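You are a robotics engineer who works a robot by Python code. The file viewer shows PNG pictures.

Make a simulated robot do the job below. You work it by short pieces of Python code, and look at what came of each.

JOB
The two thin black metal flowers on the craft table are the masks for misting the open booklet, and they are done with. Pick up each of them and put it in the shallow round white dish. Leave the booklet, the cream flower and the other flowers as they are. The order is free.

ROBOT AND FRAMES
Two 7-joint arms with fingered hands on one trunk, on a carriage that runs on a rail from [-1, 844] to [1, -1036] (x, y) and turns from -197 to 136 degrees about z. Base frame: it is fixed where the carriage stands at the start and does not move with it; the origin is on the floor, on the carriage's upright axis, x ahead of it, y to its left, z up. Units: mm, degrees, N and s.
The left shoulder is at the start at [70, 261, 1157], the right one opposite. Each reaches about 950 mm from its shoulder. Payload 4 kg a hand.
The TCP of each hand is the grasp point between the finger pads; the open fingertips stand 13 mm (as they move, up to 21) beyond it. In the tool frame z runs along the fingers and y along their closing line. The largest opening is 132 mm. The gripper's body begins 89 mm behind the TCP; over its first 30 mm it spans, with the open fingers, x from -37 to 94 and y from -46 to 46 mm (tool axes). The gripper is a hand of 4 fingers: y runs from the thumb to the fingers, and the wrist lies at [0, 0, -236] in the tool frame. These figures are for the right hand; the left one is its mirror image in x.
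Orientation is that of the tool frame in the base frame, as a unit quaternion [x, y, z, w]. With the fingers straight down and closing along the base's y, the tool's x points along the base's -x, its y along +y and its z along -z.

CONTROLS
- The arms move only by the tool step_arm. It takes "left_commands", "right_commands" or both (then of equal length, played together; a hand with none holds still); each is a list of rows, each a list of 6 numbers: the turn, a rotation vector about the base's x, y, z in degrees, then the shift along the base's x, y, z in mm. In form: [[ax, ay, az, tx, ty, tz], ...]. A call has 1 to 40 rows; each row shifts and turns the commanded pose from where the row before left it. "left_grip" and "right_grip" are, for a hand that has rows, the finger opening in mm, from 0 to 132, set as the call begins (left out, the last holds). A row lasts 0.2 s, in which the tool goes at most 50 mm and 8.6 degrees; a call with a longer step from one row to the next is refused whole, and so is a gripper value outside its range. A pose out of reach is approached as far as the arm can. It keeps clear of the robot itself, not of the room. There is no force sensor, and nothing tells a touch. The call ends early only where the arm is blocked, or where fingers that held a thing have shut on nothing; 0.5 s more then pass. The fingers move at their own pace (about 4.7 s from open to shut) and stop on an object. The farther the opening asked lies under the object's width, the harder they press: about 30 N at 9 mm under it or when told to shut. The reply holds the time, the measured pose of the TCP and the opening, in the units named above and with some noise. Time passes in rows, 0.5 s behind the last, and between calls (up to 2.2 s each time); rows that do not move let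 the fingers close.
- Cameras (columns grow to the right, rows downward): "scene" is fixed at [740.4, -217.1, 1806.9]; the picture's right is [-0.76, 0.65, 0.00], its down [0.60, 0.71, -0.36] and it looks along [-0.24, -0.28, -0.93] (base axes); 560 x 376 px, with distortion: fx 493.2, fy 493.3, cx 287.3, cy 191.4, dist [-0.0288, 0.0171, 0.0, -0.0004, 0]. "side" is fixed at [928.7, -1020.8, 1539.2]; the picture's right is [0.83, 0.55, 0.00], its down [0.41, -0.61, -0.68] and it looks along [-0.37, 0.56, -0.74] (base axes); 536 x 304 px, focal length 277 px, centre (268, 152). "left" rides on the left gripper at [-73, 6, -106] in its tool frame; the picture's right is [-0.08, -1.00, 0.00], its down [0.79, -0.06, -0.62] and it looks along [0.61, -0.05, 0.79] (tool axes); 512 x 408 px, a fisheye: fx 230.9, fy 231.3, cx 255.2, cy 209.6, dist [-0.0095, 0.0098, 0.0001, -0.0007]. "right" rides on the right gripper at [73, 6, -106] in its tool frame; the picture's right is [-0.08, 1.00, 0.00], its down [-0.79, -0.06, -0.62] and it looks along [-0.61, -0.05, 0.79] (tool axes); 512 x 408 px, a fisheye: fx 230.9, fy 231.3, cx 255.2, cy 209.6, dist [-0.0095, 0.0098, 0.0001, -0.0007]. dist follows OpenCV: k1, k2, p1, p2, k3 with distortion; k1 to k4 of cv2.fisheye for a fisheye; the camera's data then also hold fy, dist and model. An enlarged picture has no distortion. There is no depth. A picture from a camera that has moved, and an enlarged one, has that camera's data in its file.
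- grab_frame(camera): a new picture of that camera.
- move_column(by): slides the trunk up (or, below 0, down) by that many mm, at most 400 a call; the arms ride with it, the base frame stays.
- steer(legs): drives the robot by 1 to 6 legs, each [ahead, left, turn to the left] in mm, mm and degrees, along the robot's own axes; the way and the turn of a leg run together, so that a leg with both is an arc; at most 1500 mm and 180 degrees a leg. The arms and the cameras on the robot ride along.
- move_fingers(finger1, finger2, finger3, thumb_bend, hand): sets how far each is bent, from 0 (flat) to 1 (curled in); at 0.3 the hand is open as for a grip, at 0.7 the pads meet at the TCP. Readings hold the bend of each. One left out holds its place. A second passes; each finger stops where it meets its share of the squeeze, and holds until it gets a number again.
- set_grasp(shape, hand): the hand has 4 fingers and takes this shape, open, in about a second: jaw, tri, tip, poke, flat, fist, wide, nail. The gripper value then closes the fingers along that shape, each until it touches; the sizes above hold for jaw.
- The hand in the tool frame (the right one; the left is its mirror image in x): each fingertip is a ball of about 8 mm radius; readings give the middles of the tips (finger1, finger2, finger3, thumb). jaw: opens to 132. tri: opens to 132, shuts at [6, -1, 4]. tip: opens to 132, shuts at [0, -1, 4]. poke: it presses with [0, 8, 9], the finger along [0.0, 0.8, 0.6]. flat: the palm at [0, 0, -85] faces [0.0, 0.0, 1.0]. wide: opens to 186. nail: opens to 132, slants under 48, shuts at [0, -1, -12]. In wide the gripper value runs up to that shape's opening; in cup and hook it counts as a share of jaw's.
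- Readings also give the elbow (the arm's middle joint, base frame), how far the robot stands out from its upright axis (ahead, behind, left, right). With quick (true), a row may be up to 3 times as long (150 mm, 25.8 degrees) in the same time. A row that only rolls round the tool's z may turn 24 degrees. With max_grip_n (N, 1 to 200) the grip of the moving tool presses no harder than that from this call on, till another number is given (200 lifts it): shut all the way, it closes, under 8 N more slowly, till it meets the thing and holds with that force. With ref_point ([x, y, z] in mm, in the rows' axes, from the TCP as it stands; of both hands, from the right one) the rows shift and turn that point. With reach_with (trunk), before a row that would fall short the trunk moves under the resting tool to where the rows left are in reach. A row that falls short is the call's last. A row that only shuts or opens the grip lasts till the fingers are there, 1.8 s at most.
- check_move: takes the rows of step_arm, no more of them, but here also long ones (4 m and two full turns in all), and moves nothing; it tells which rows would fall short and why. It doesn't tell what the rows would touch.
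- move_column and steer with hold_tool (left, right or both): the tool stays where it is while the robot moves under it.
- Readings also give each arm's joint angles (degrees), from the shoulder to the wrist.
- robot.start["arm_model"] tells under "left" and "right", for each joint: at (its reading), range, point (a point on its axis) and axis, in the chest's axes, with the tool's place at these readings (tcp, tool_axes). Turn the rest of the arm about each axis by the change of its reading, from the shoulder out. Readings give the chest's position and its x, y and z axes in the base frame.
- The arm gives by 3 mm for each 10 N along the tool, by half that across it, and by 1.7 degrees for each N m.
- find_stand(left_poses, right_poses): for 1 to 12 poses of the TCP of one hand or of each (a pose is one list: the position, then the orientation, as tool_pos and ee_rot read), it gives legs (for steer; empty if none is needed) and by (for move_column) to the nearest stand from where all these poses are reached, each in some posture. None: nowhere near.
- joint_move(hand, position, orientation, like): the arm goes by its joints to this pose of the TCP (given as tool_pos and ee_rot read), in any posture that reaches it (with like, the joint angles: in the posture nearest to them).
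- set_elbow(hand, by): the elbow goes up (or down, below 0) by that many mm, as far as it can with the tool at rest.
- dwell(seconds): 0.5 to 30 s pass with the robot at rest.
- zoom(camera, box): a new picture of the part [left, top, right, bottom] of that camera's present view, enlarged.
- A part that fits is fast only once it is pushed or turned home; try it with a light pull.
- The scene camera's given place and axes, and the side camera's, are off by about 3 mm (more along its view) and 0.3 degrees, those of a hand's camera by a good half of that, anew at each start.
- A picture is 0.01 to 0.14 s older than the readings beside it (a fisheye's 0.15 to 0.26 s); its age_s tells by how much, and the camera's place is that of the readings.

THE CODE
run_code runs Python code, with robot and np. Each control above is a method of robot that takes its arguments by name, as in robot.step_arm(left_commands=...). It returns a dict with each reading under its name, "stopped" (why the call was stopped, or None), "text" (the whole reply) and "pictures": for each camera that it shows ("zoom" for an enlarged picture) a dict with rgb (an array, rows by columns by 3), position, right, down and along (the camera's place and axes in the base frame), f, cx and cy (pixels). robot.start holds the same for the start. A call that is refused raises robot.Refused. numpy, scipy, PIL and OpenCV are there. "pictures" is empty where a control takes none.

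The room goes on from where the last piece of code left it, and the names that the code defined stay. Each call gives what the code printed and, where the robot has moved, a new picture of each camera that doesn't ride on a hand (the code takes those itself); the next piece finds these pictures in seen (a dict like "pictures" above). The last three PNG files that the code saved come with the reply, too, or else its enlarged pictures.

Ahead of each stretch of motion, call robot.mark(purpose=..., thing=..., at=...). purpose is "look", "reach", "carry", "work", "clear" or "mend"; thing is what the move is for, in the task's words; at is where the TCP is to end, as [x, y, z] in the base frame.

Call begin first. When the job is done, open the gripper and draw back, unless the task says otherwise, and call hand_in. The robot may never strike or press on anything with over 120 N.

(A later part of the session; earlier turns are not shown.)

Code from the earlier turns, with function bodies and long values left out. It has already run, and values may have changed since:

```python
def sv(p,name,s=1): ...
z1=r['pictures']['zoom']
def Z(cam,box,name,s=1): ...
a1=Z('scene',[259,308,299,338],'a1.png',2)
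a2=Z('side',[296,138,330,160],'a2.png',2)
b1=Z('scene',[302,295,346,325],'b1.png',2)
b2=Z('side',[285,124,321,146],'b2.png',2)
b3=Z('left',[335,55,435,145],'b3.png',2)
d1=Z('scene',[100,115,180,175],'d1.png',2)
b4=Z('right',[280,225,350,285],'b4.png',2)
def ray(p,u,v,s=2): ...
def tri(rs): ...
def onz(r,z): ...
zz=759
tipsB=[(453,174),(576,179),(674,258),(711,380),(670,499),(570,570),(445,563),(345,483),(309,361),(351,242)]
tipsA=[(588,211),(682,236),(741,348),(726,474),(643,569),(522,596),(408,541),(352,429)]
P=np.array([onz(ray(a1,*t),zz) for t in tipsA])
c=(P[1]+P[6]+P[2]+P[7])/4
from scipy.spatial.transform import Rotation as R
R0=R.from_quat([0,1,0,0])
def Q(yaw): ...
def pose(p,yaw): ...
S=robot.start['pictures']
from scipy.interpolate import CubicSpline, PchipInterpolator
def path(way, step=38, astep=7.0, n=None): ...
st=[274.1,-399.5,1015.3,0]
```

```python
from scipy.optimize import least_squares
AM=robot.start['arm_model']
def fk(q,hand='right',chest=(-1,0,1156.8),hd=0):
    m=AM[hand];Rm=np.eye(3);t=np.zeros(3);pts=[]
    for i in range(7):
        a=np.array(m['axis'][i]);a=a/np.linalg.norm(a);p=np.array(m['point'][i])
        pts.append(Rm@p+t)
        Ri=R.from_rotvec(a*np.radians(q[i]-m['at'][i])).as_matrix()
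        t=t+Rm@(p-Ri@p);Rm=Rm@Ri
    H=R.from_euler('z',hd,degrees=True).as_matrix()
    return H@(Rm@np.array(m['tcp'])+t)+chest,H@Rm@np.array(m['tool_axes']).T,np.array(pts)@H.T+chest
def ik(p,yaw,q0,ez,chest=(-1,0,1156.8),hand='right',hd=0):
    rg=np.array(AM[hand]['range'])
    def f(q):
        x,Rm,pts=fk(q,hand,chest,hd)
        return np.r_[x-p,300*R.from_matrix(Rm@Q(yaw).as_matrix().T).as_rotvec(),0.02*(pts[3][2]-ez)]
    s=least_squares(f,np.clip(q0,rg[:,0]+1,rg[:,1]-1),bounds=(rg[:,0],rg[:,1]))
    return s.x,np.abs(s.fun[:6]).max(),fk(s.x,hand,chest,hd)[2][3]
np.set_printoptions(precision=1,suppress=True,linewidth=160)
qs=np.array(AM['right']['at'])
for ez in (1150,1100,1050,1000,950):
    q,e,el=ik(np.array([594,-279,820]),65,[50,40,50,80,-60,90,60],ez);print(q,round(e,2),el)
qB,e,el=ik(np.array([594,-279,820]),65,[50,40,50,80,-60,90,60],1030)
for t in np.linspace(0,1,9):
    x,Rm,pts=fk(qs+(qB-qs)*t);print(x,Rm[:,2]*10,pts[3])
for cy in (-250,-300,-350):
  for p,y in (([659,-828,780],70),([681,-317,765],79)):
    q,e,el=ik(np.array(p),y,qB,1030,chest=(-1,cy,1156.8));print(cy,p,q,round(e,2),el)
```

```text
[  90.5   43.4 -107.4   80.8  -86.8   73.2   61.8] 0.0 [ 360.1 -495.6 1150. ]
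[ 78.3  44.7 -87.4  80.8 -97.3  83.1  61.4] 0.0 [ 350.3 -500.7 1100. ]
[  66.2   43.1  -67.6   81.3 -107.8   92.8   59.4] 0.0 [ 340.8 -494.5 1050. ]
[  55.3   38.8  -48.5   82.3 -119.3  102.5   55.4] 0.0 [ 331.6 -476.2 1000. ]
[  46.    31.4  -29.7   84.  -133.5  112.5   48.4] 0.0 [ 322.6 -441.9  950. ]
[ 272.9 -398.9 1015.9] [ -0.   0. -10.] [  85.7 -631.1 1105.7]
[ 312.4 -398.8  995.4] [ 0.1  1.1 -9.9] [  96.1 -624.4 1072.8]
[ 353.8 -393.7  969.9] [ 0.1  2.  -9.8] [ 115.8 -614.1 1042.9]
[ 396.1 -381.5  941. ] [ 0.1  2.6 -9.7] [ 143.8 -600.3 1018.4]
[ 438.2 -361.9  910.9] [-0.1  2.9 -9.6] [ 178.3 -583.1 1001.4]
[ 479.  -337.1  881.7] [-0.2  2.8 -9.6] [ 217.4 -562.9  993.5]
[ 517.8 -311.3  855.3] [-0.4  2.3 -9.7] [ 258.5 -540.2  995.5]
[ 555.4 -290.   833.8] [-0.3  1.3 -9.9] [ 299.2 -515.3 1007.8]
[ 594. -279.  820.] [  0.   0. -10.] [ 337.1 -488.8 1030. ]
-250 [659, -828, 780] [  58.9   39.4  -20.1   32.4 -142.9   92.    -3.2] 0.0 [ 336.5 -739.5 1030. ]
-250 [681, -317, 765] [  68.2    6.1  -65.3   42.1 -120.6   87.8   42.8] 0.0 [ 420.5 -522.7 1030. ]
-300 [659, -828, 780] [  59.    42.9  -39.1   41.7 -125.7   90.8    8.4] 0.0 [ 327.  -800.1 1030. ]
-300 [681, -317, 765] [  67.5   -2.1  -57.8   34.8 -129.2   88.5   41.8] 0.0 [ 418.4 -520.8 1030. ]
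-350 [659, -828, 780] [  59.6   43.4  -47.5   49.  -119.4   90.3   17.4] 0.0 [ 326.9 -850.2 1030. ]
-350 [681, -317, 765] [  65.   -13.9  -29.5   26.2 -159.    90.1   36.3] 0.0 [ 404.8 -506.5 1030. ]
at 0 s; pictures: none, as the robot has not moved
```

```python
def show(r,h='right'):
    print('stopped',r['stopped'],'t',r['t'])
    for k in ('tool_pos','ee_rot','width','fingertips','joint angles','bend'): print(' ',k,r[h+'_'+k])
    Rm=R.from_quat(r[h+'_ee_rot']);T=Rm.apply(np.array(r[h+'_fingertips']))+r[h+'_tool_pos'];print('  tips base',T[1],T[3],'mid',(T[1]+T[3])/2, 'rot',(Rm*R0.inv()).as_euler('xyz',degrees=True))
qB,e,el=ik(np.array([594,-279,870]),65,qB,1060)
robot.mark(purpose='reach',thing='black metal flower in the middle of the white page',at=[594,-279,765])
r=robot.set_grasp(shape='nail',hand='right');show(r)
r=robot.joint_move(hand='right',position=[594,-279,870],orientation=list(Q(65).as_quat()),like=list(map(float,qB)));show(r)
def cur(r): 
    return list(r['right_tool_pos'])+[float((R.from_quat(r['right_ee_rot'])*R0.inv()).as_euler('xyz',degrees=True)[2])]
if not r['stopped']:
    rows=path([cur(r),[594,-279,800,65]],n=12)
    r=robot.step_arm(right_commands=rows,right_grip=44);show(r)
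    pr=robot.grab_frame(camera='right')['pictures']['right'];sv(pr,'r.png',2)
    pl=Z('left',[325,60,435,170],'l.png',2)
    ps=Z('side',[270,100,350,150],'sd.png',2)
```

```text
stopped None t 0.9
  tool_pos [274.0, -399.5, 1015.3]
  ee_rot [0.0, 1.0, 0.0, 0.0]
  width 132.1
  fingertips [[23.4, 99.7, -10.0], [0.5, 74.2, 4.9], [-23.6, 100.0, -9.6], [-1.0, -76.1, 4.4]]
  joint angles [-10.0, 79.9, 36.2, 135.9, -77.9, 115.2, 134.5]
  bend [0.04, 0.3, 0.04, 0.25]
  tips base [ 273.5 -325.3 1010.4] [ 275.  -475.6 1010.9] mid [ 274.2 -400.5 1010.6] rot [0. 0. 0.]
stopped None t 3.9
  tool_pos [595.5, -279.5, 869.6]
  ee_rot [-0.537, 0.843, -0.002, 0.0]
  width 132.0
  fingertips [[23.9, 103.2, -13.5], [0.5, 74.2, 4.9], [-23.3, 102.8, -13.6], [-1.0, -76.1, 4.4]]
  joint angles [68.0, 42.9, -62.6, 83.2, -107.6, 99.7, 59.9]
  bend [0.01, 0.3, 0.01, 0.3]
  tips base [ 528.1 -248.6  864.5] [ 664.9 -310.8  865.5] mid [ 596.5 -279.7  865. ] rot [-0.2  0.1 65. ]
stopped None t 6.7
  tool_pos [592.7, -278.0, 799.8]
  ee_rot [-0.537, 0.844, -0.002, 0.0]
  width 42.1
  fingertips [[23.9, 103.2, -13.5], [-0.4, 29.8, -11.3], [-23.3, 102.8, -13.6], [-0.1, -30.5, -11.7]]
  joint angles [62.4, 42.3, -64.4, 81.1, -110.9, 92.8, 58.8]
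  bend [0.0, 0.61, 0.0, 0.42]
  tips base [ 565.9 -265.   811. ] [ 620.3 -290.8  811.6] mid [ 593.1 -277.9  811.3] rot [-0.2  0.1 64.9]
at 7 s; pictures: scene, side, r.png, l.png, sd.png
```

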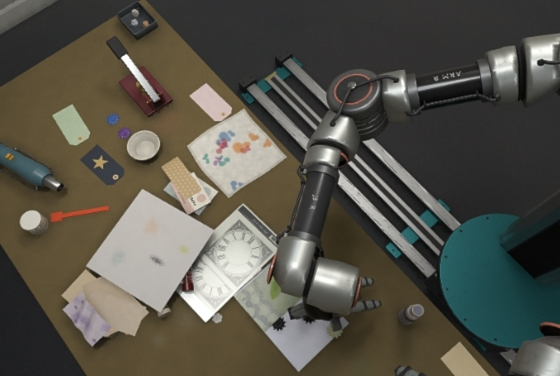

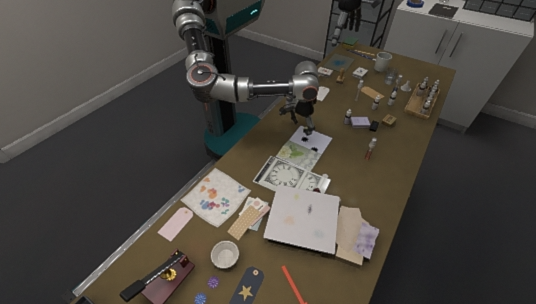

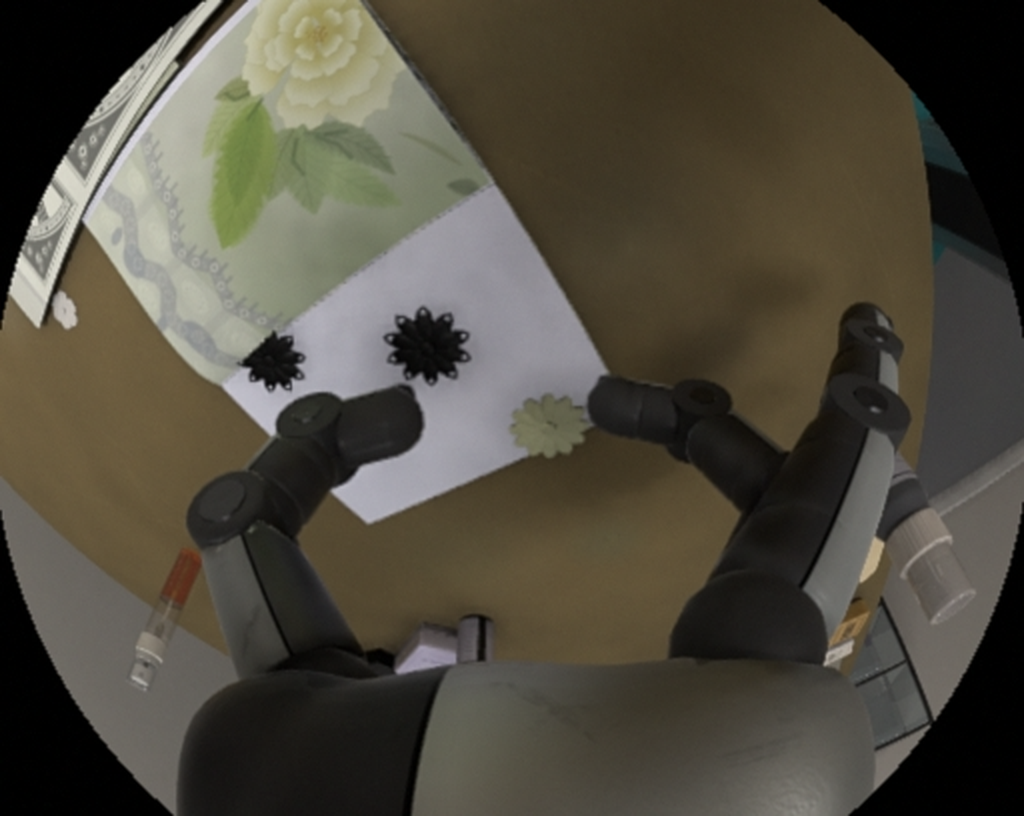

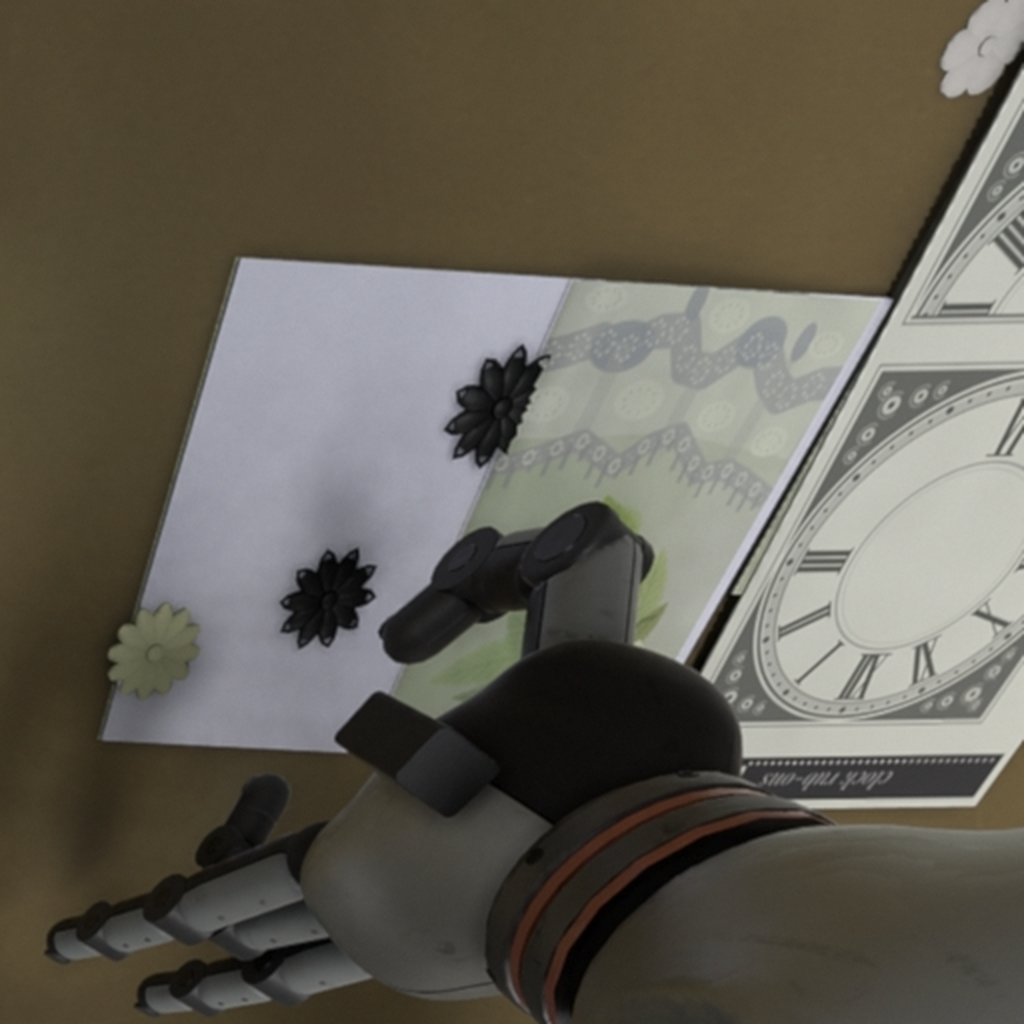

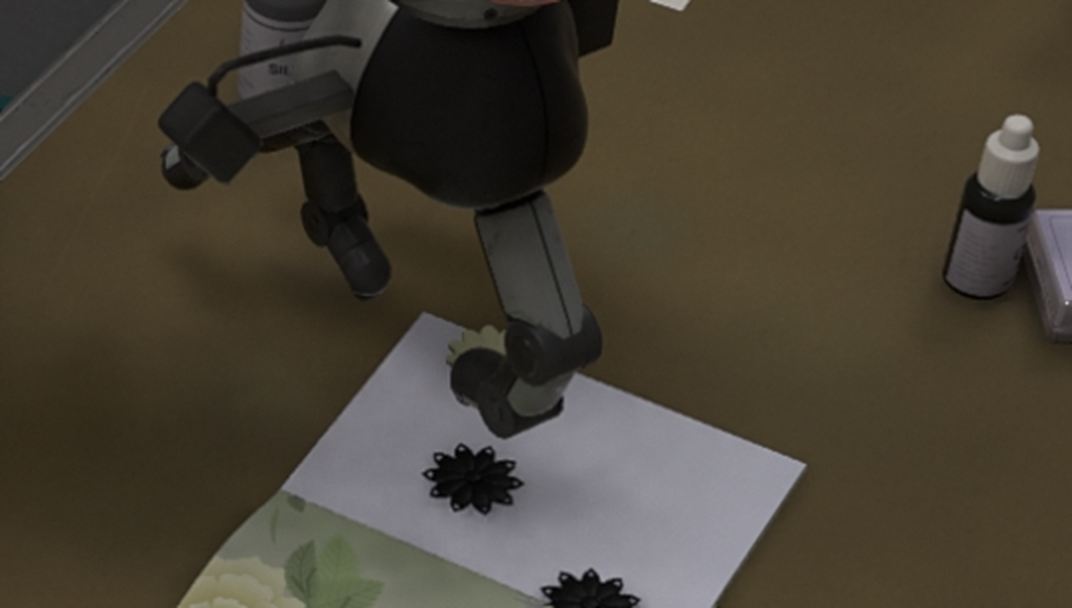

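```python
c1=Z('right',[170,130,260,220],'c1.png',2)
c2=Z('right',[100,80,330,290],'c2.png',2)
c3=Z('right',[270,160,360,240],'c3.png',2)
print({a:b for a,b in c1.items() if a!='rgb'})
```

```text
{'position': array([ 557.7, -341.6,  906.5]), 'right': array([-0.9,  0.5,  0. ]), 'down': array([0.4, 0.7, 0.6]), 'along': array([ 0.3,  0.5, -0.8]), 'f': 1201.7, 'cx': 486.0, 'cy': 454.2, 'age_s': 0.227}
at 7 s; pictures: c1.png, c2.png, c3.png
```

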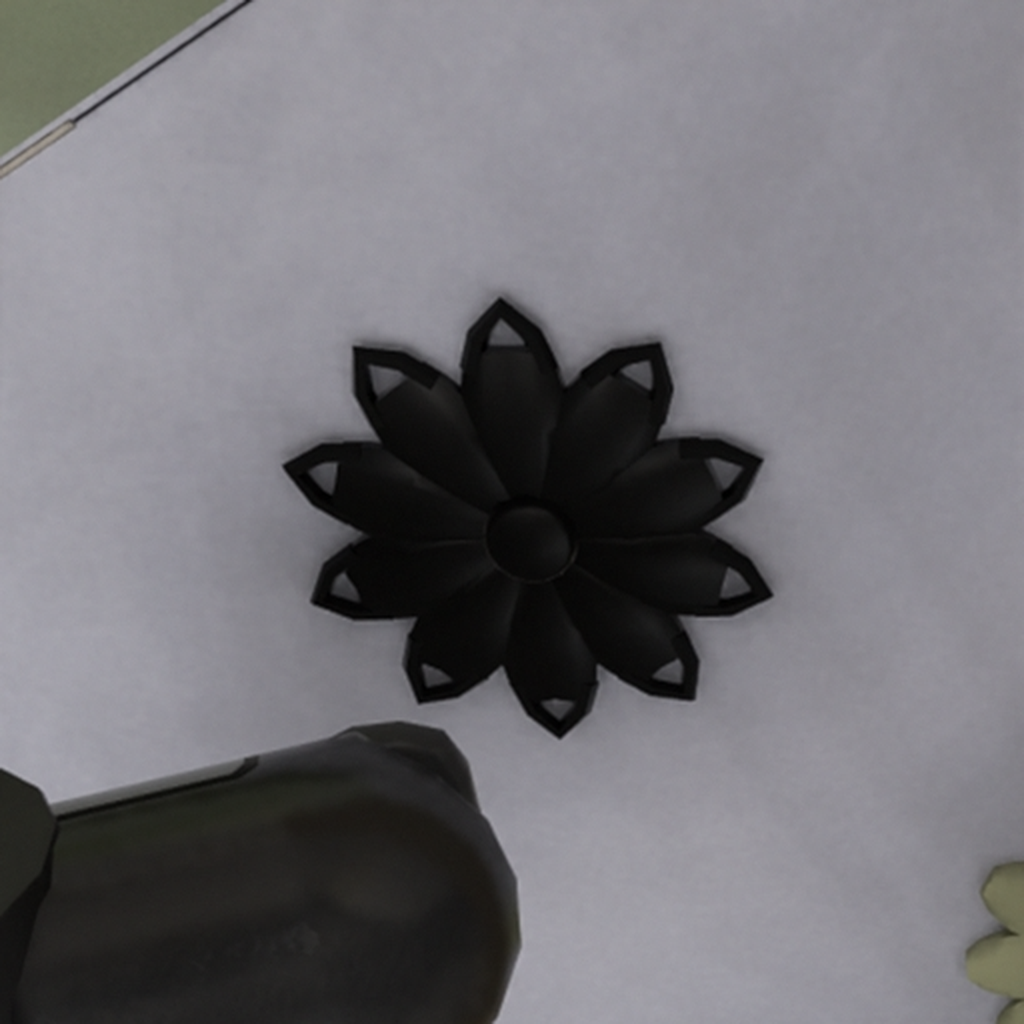

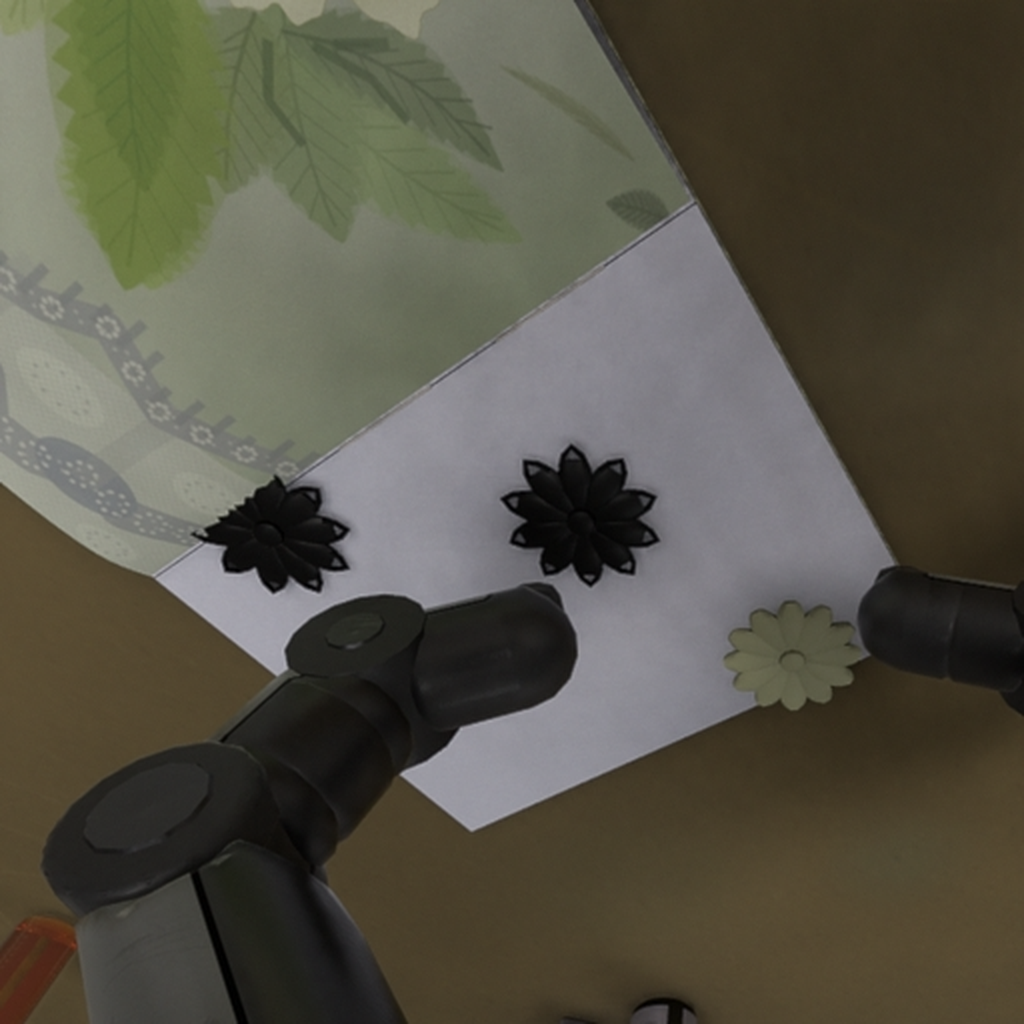

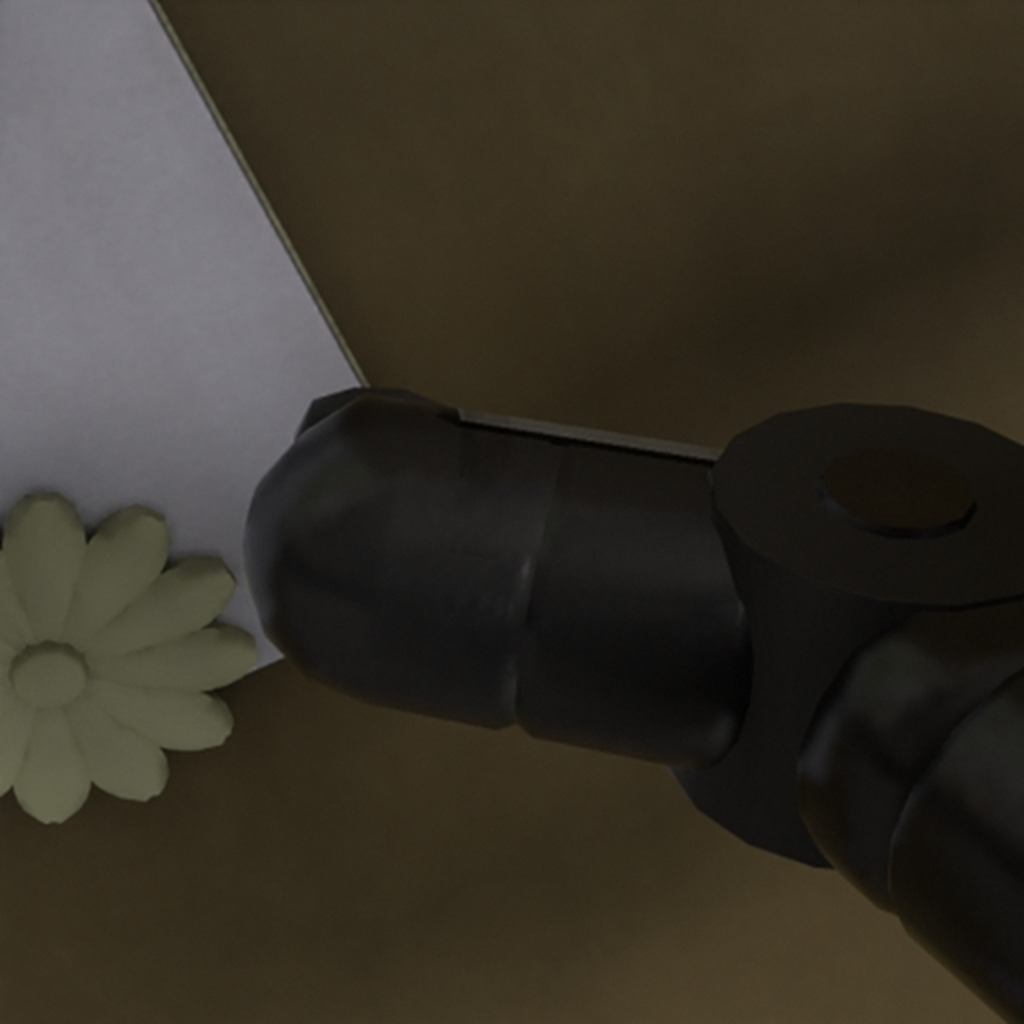

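```python
print('B',tri([ray(c1,531,543),ray(b3,219,792),ray(b4,488,333)]),tri([ray(c1,531,543),ray(b4,488,333)]),tri([ray(c1,531,543),ray(b1,511,369)]))
print('A',tri([ray(c2,269,536),ray(b3,456,505),ray(b4,252,657)]),tri([ray(c2,269,536),ray(a1,545,388)]))
print('fold near',tri([ray(c2,695,202),ray(b3,318,863),ray(b4,229,255)]),tri([ray(c2,695,202),ray(b4,229,255)]))
print('far corner',tri([ray(c2,471,831),ray(b3,185,349),ray(b4,736,715)]))
print('fold far',tri([ray(c2,155,577),ray(b3,529,370),ray(b4,223,749),ray(a1,209,615)]))
tp=[(500,297),(661,343),(763,459),(773,596),(695,700),(561,739),(418,703),(311,602),(282,467),(354,346)]
for zz in (759,760,761,762):
    P=np.array([onz(ray(c1,*t),zz) for t in tp]);c=P.mean(0);print(c,np.linalg.norm(P-c,axis=1).mean())
    P=np.array([onz(ray(b1,*t),zz) for t in tipsB]);c=P.mean(0);print('  scene',c,np.linalg.norm(P-c,axis=1).mean())
    print('  fold len',np.linalg.norm(onz(ray(c2,695,202),zz)-onz(ray(c2,155,577),zz)),np.linalg.norm(onz(ray(z1,279,55,1),zz)-onz(ray(a1,209,615),zz)))
print('edge',onz(ray(c2,695,202),760),onz(ray(c2,890,565),760))
# nail ends, on the tool's x=0 plane
def intool(p,u,v,r):
    o,d=ray(p,u,v);Ri=R.from_quat(r['right_ee_rot']).inv();o=Ri.apply(o-r['right_tool_pos']);d=Ri.apply(d);return o-d*o[0]/d[0]
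print('thumb nail',intool(c1,470,780,r),intool(c1,445,730,r),'thumb end',intool(c1,520,930,r),'finger nail',intool(c3,297,440,r),intool(c3,312,402,r),'end',intool(c3,245,540,r))
```

```text
B (array([ 605.5, -281.3,  762. ]), [18.0, 10.8, 8.5]) (array([ 646.6, -265.7,  713.1]), [1.1, 1.1]) (array([ 603.5, -287.3,  791.3]), [12.1, 12.1])
A (array([ 682. , -316.4,  762.3]), [0.6, 0.4, 0.7]) (array([ 679.4, -316.6,  766.1]), [0.1, 0.1])
fold near (array([ 573.3, -325.3,  760.3]), [0.7, 0.7, 0.4]) (array([ 573.1, -325.1,  760. ]), [0.4, 0.4])
far corner (array([ 711.7, -219. ,  759.9]), [0.7, 0.3, 0.6])
fold far (array([ 713.3, -321. ,  761. ]), [0.4, 1.4, 0.4, 1.5])
[ 624.7 -285.3  759. ] 17.238477764076833
  scene [ 591.7 -279.5  759. ] 16.843615917361145
  fold len 142.85833132161824 140.77693025997047
[ 624.2 -285.6  760. ] 17.121606728388176
  scene [ 591.9 -279.4  760. ] 16.827542231019535
  fold len 141.88980026181073 140.64258830915455
[ 623.7 -286.   761. ] 17.00473569269952
  scene [ 592.  -279.4  761. ] 16.811468544677954
  fold len 140.92126920200312 140.50824635833874
[ 623.3 -286.4  762. ] 16.887864657010844
  scene [ 592.1 -279.3  762. ] 16.795394858336337
  fold len 139.95273814219559 140.3739044075228
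edge [ 573.1 -324.6  760. ] [ 572.  -243.3  760. ]
thumb nail [  0.  -28.2   0.5] [  0.  -30.5   5.7] thumb end [  0.  -23.5 -13. ] finger nail [ 0.  23.4 -0.2] [ 0.  24.8  3.4] end [ 0.  19.4 -8.9]
at 7 s; pictures: none, as the robot has not moved
```

```python
print('B now',tri([ray(c1,531,543),ray(pl,328,598)]),tri([ray(c1,531,543),ray(pl,328,598),ray(ps,473,476)]))
print('cream',tri([ray(c2,792,661),ray(pl,154,652)]),tri([ray(b3,97,758),ray(b4,755,350)]))
P=np.array([onz(ray(c1,*t),761.5) for t in tp]);c=P.mean(0);print(c,np.degrees(np.arctan2(P[:,1]-c[1],P[:,0]-c[0])))
c1b=Z('right',[170,130,260,220],'c1.png',1)
e1=Z('scene',[255,275,375,355],'e1.png',2)
```

```text
B now (array([ 624.3, -285.8,  761.7]), [0.3, 0.3]) (array([ 622.1, -286.8,  762.5]), [1.5, 2.6, 3.8])
cream (array([ 602.5, -231.1,  761.9]), [0.2, 0.2]) (array([ 602.6, -232. ,  761.2]), [0.1, 0.1])
[ 623.5 -286.2  761.5] [-118.9 -155.   169.5  133.2   97.1   61.    25.2  -10.6  -46.5  -83.2]
at 7 s; pictures: c1.png, e1.png
```

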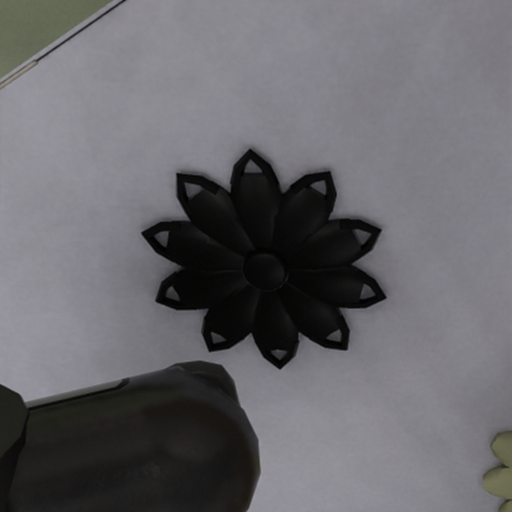

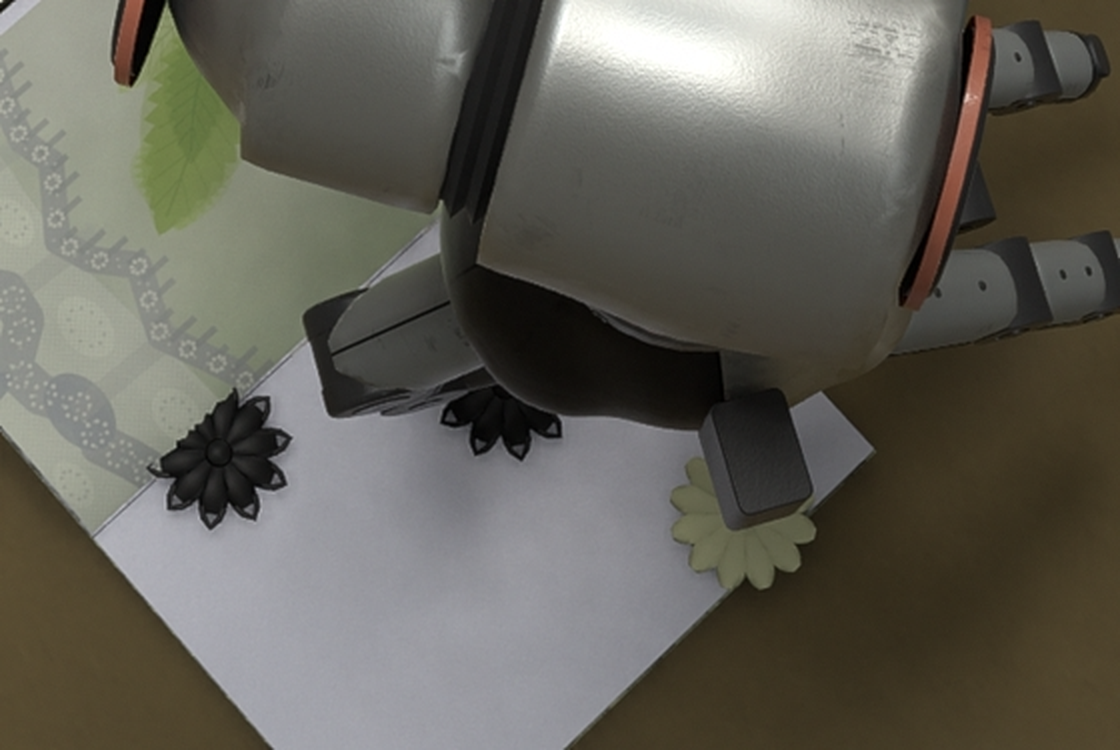

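```python
cmd=[592.5,-278.5,800.4,65.0]
def go(way,n=None,**kw):
    global cmd
    rows=path([cmd]+way,n=n)
    r=robot.step_arm(right_commands=rows,**kw);cmd=list(way[-1]);print('cmd',cmd,'rows',len(rows));show(r);return r
robot.mark(purpose='reach',thing='black metal flower in the middle of the white page',at=[623.5,-286,757])
r=go([[617,-284.5,782,62.2],[623.5,-286.2,762.5,61.5]],n=6)
c1=Z('right',[185,140,325,250],'c1.png',2)
pl=Z('left',[345,80,405,140],'l.png',2)
ps=Z('side',[285,125,330,152],'sd.png',2)
```

```text
cmd [623.5, -286.2, 762.5, 61.5] rows 6
stopped None t 8.3
  tool_pos [623.7, -286.4, 762.7]
  ee_rot [-0.514, 0.858, 0.001, -0.002]
  width 42.2
  fingertips [[23.9, 103.2, -13.5], [-0.4, 29.8, -11.3], [-23.3, 102.8, -13.6], [-0.2, -31.3, -12.3]]
  joint angles [61.5, 38.2, -64.9, 70.3, -112.8, 88.8, 55.7]
  bend [0.01, 0.61, 0.01, 0.42]
  tips base [ 597.7 -272.   774.1] [ 651.4 -301.   774.9] mid [ 624.6 -286.5  774.5] rot [ 0.2  0.1 61.8]
at 8 s; pictures: scene, side, c1.png, l.png, sd.png
```

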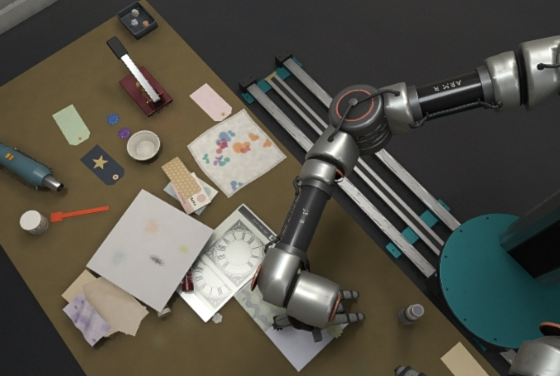

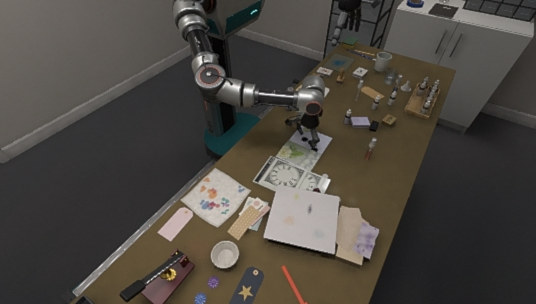

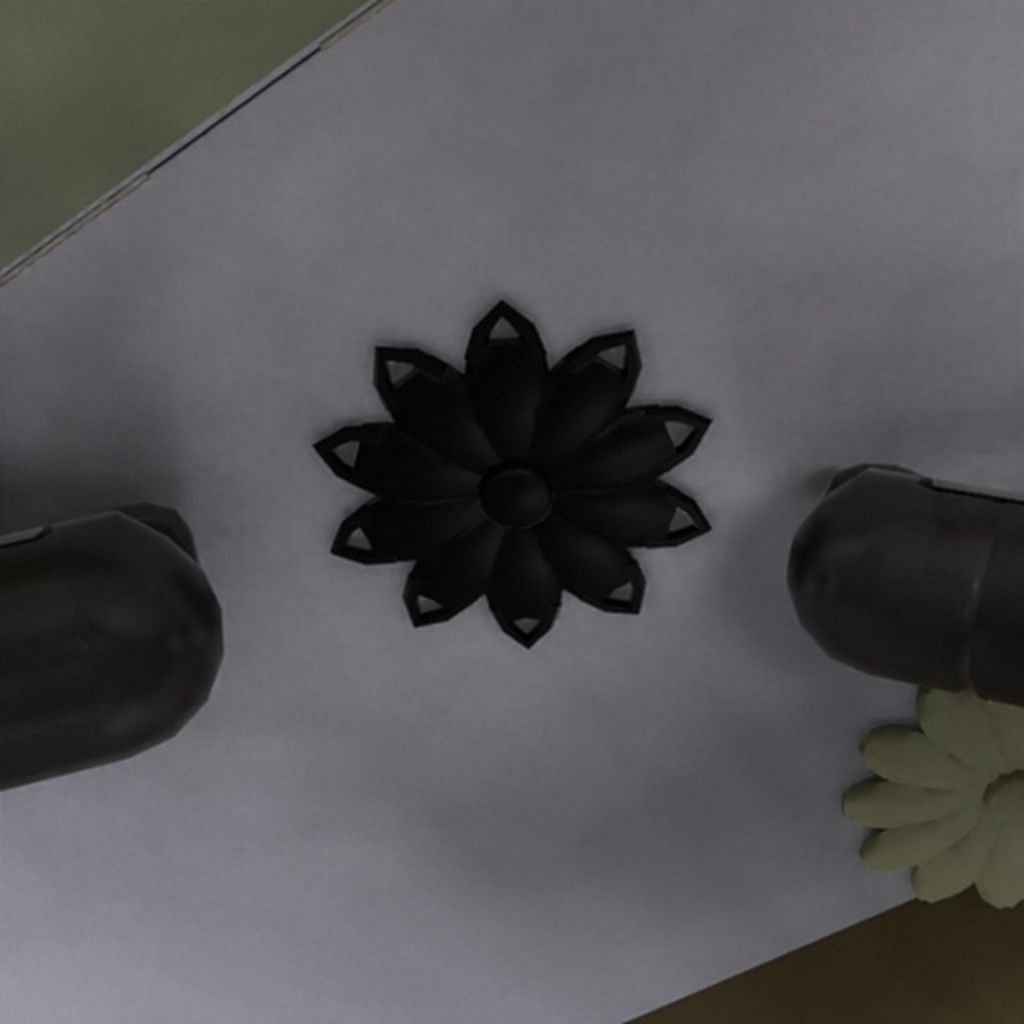

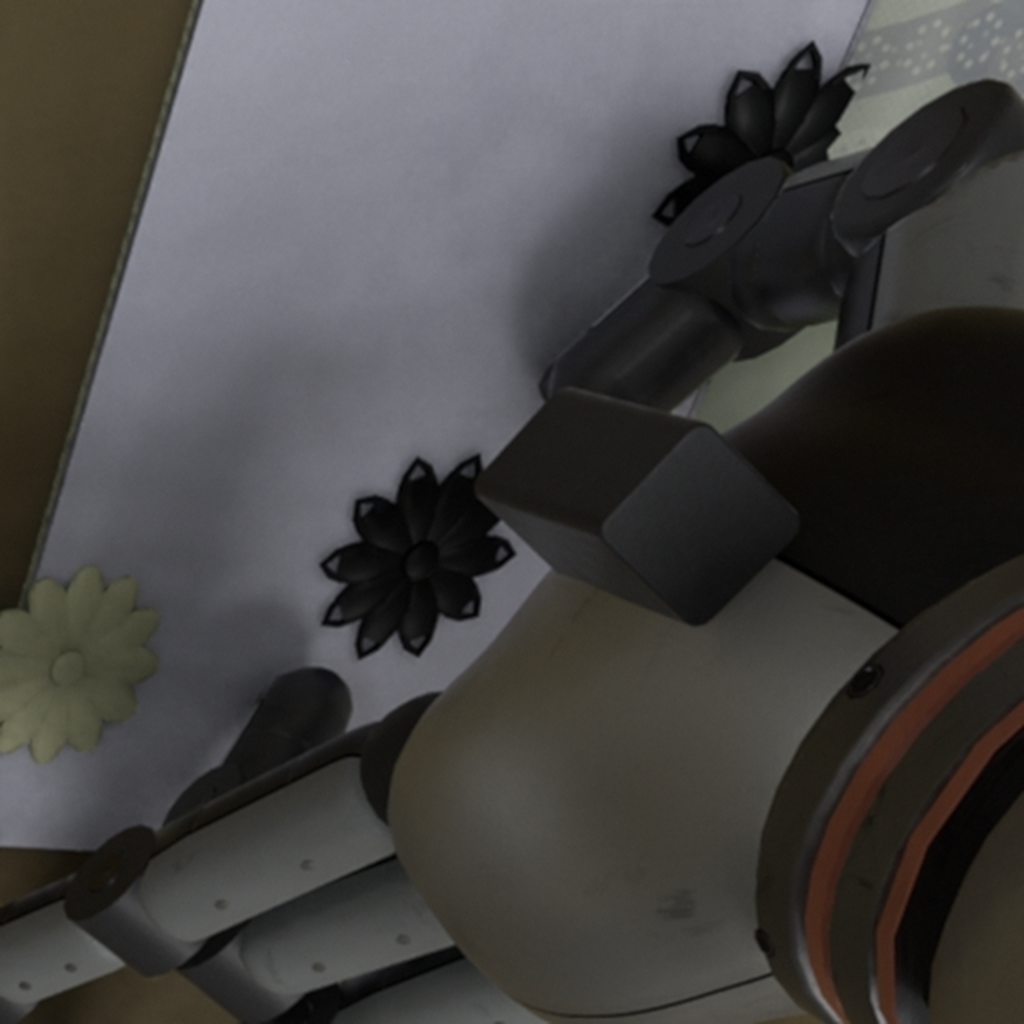

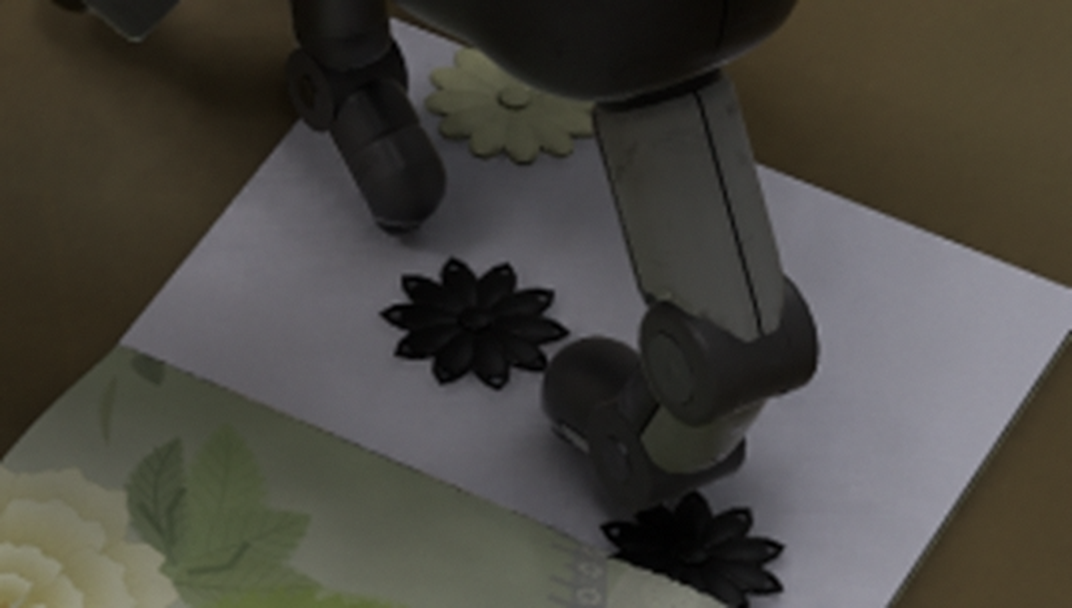

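```python
print('B',tri([ray(c1,517,497),ray(pl,421,560)]))
r=go([[623.5,-286.2,758.0,61.5]],n=3)
c1=Z('right',[185,140,325,250],'c1.png',2)
ps=Z('side',[285,125,330,152],'sd.png',2)
```

```text
B (array([ 623.4, -286.4,  762.4]), [0.5, 0.5])
cmd [623.5, -286.2, 758.0, 61.5] rows 3
stopped None t 9.2
  tool_pos [623.9, -285.2, 759.9]
  ee_rot [-0.514, 0.858, 0.002, -0.001]
  width 43.1
  fingertips [[23.9, 103.2, -13.5], [-0.4, 29.8, -11.3], [-23.3, 102.8, -13.6], [-0.2, -31.3, -12.3]]
  joint angles [61.3, 38.1, -64.9, 69.9, -112.8, 88.4, 55.4]
  bend [0.01, 0.61, 0.01, 0.42]
  tips base [ 597.9 -270.8  771.3] [ 651.6 -299.8  772.1] mid [ 624.7 -285.3  771.7] rot [ 0.3 -0.  61.8]
at 9 s; pictures: scene, side, c1.png, sd.png
```

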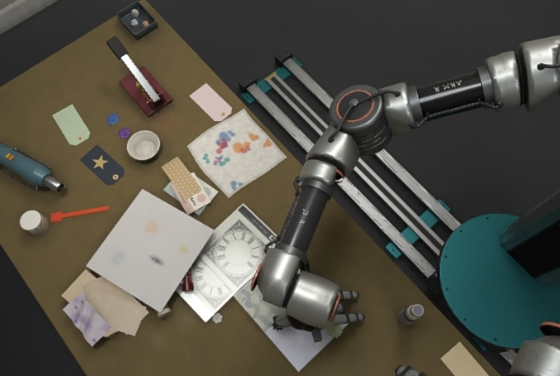

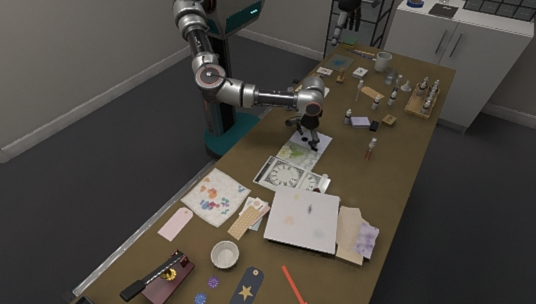

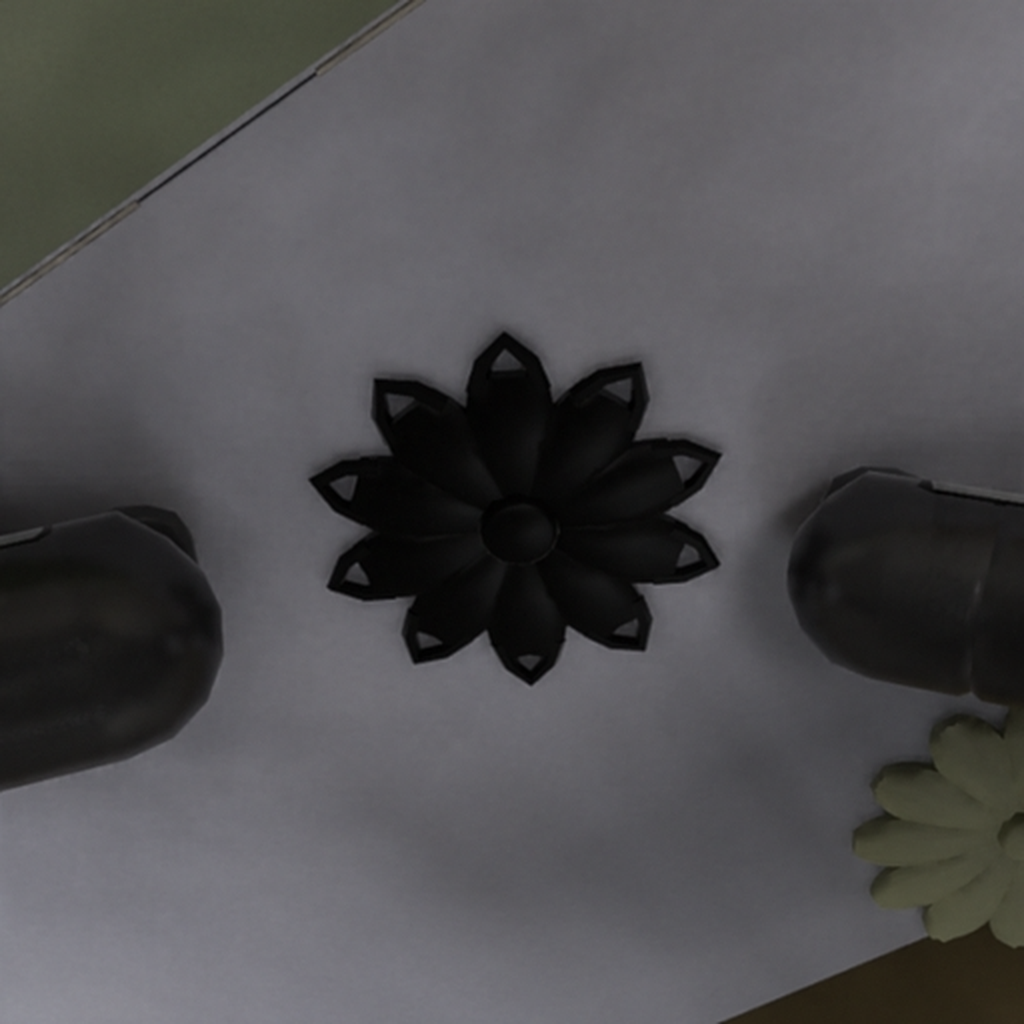

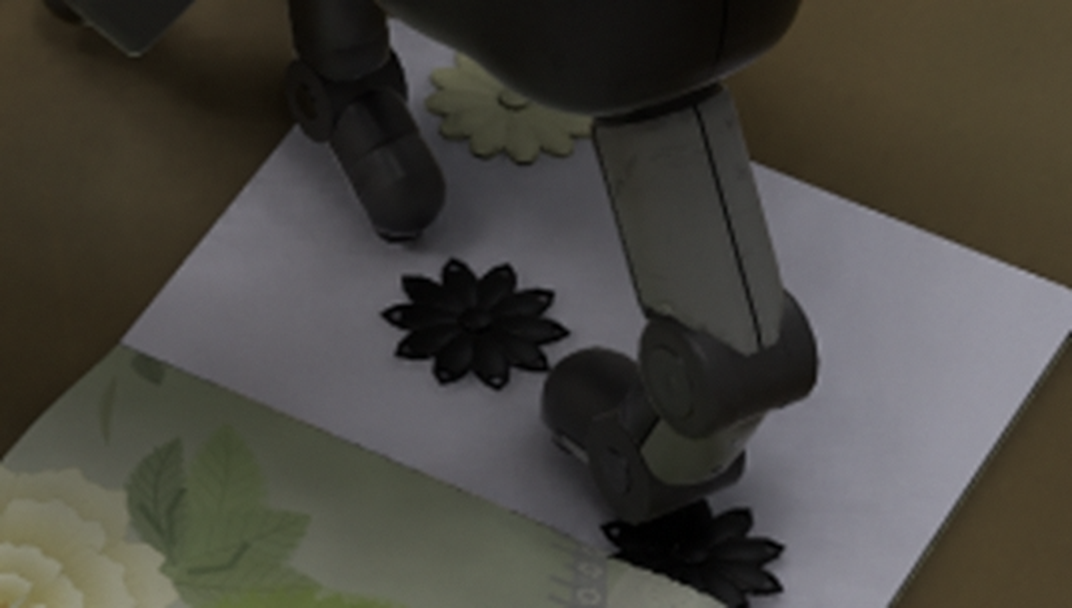

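```python
r=robot.step_arm(right_commands=[[0]*6],right_grip=0,max_grip_n=5);show(r)
c1=Z('right',[185,140,325,250],'c1.png',2)
ps=Z('side',[285,125,330,152],'sd.png',2)
```

```text
stopped None t 11.0
  tool_pos [623.8, -284.8, 760.0]
  ee_rot [-0.51, 0.86, 0.002, 0.0]
  width 23.6
  fingertips [[23.9, 97.0, -6.9], [-0.1, 17.6, -10.6], [-22.7, 96.5, -6.7], [-0.6, -24.0, -13.1]]
  joint angles [61.2, 38.2, -64.8, 70.2, -112.9, 88.2, 56.0]
  bend [0.07, 0.69, 0.07, 0.5]
  tips base [ 608.4 -276.3  770.7] [ 645.2 -295.8  773. ] mid [ 626.8 -286.1  771.8] rot [ 0.2 -0.1 61.3]
at 11 s; pictures: scene, side, c1.png, sd.png
```

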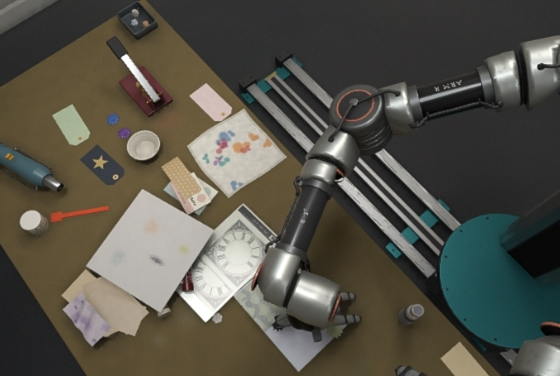

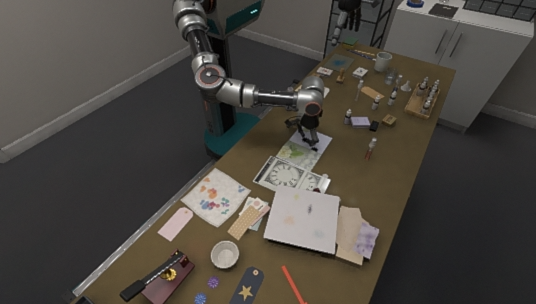

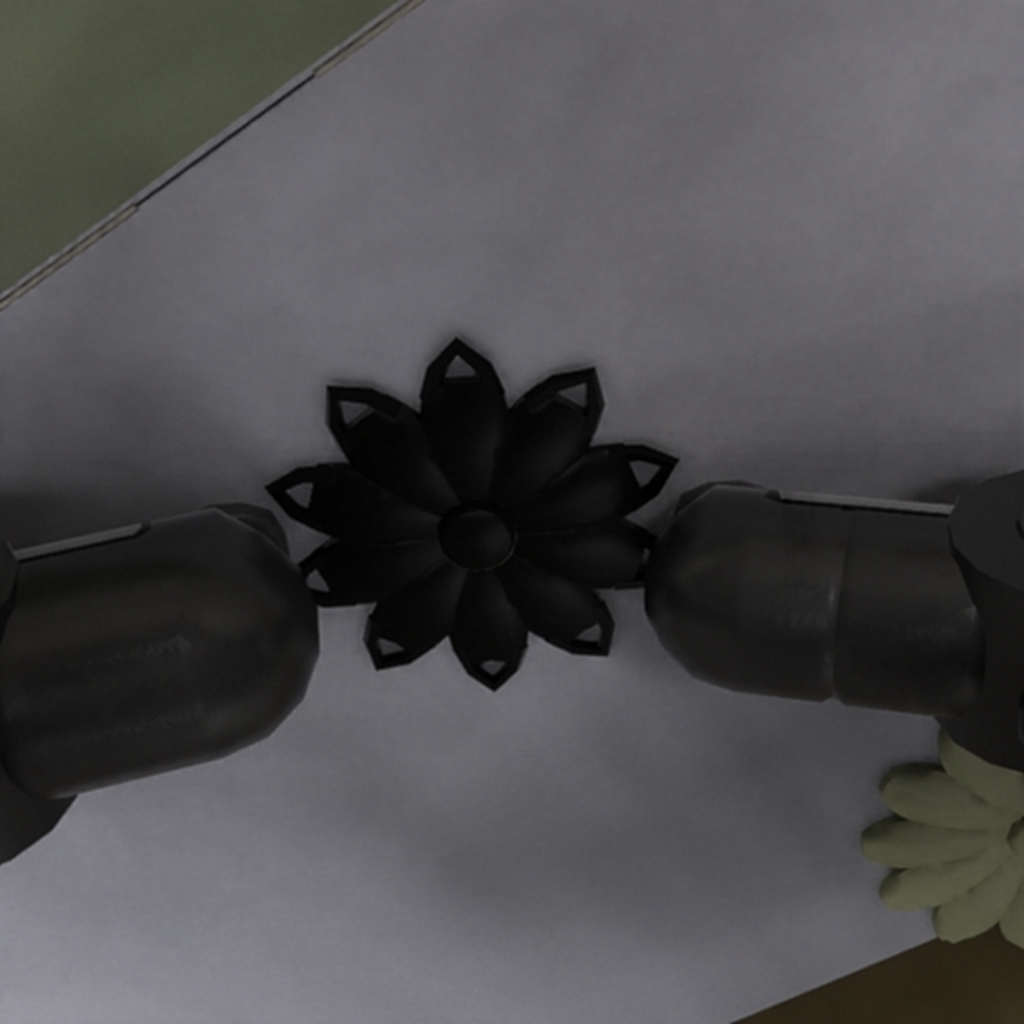

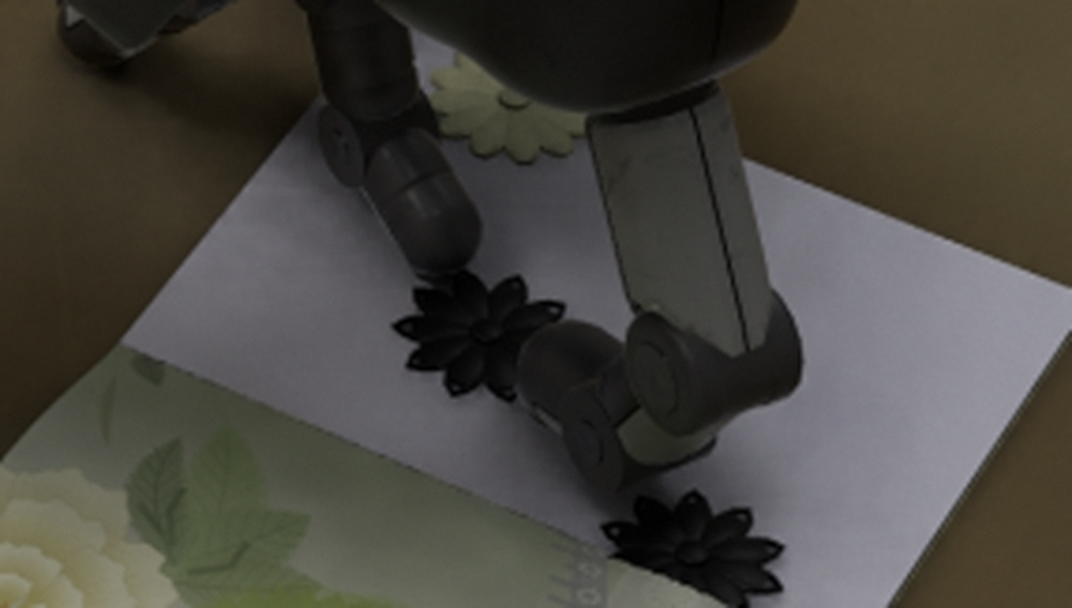

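```python
robot.mark(purpose='carry',thing='black metal flower to the white dish',at=[659,-828,772])
r=robot.step_arm(right_commands=[[0,0,0,0,0,z] for z in (5,8,8,8,12,16,16,9)]);cmd[2]+=82;show(r)
c1=Z('right',[185,140,325,250],'c1.png',2)
ps=Z('side',[270,100,350,155],'sd.png',2)
```

```text
stopped None t 13.1
  tool_pos [623.2, -287.6, 840.1]
  ee_rot [-0.51, 0.86, 0.001, 0.0]
  width 22.7
  fingertips [[23.7, 91.3, -2.5], [-0.1, 17.6, -10.6], [-23.1, 91.7, -2.8], [-0.2, -23.7, -12.1]]
  joint angles [67.1, 40.3, -63.2, 75.0, -109.8, 96.2, 58.2]
  bend [0.11, 0.69, 0.11, 0.5]
  tips base [ 607.8 -279.1  850.7] [ 644.1 -298.8  852.2] mid [ 626.  -289.   851.4] rot [ 0.1 -0.1 61.3]
at 13 s; pictures: scene, side, c1.png, sd.png
```

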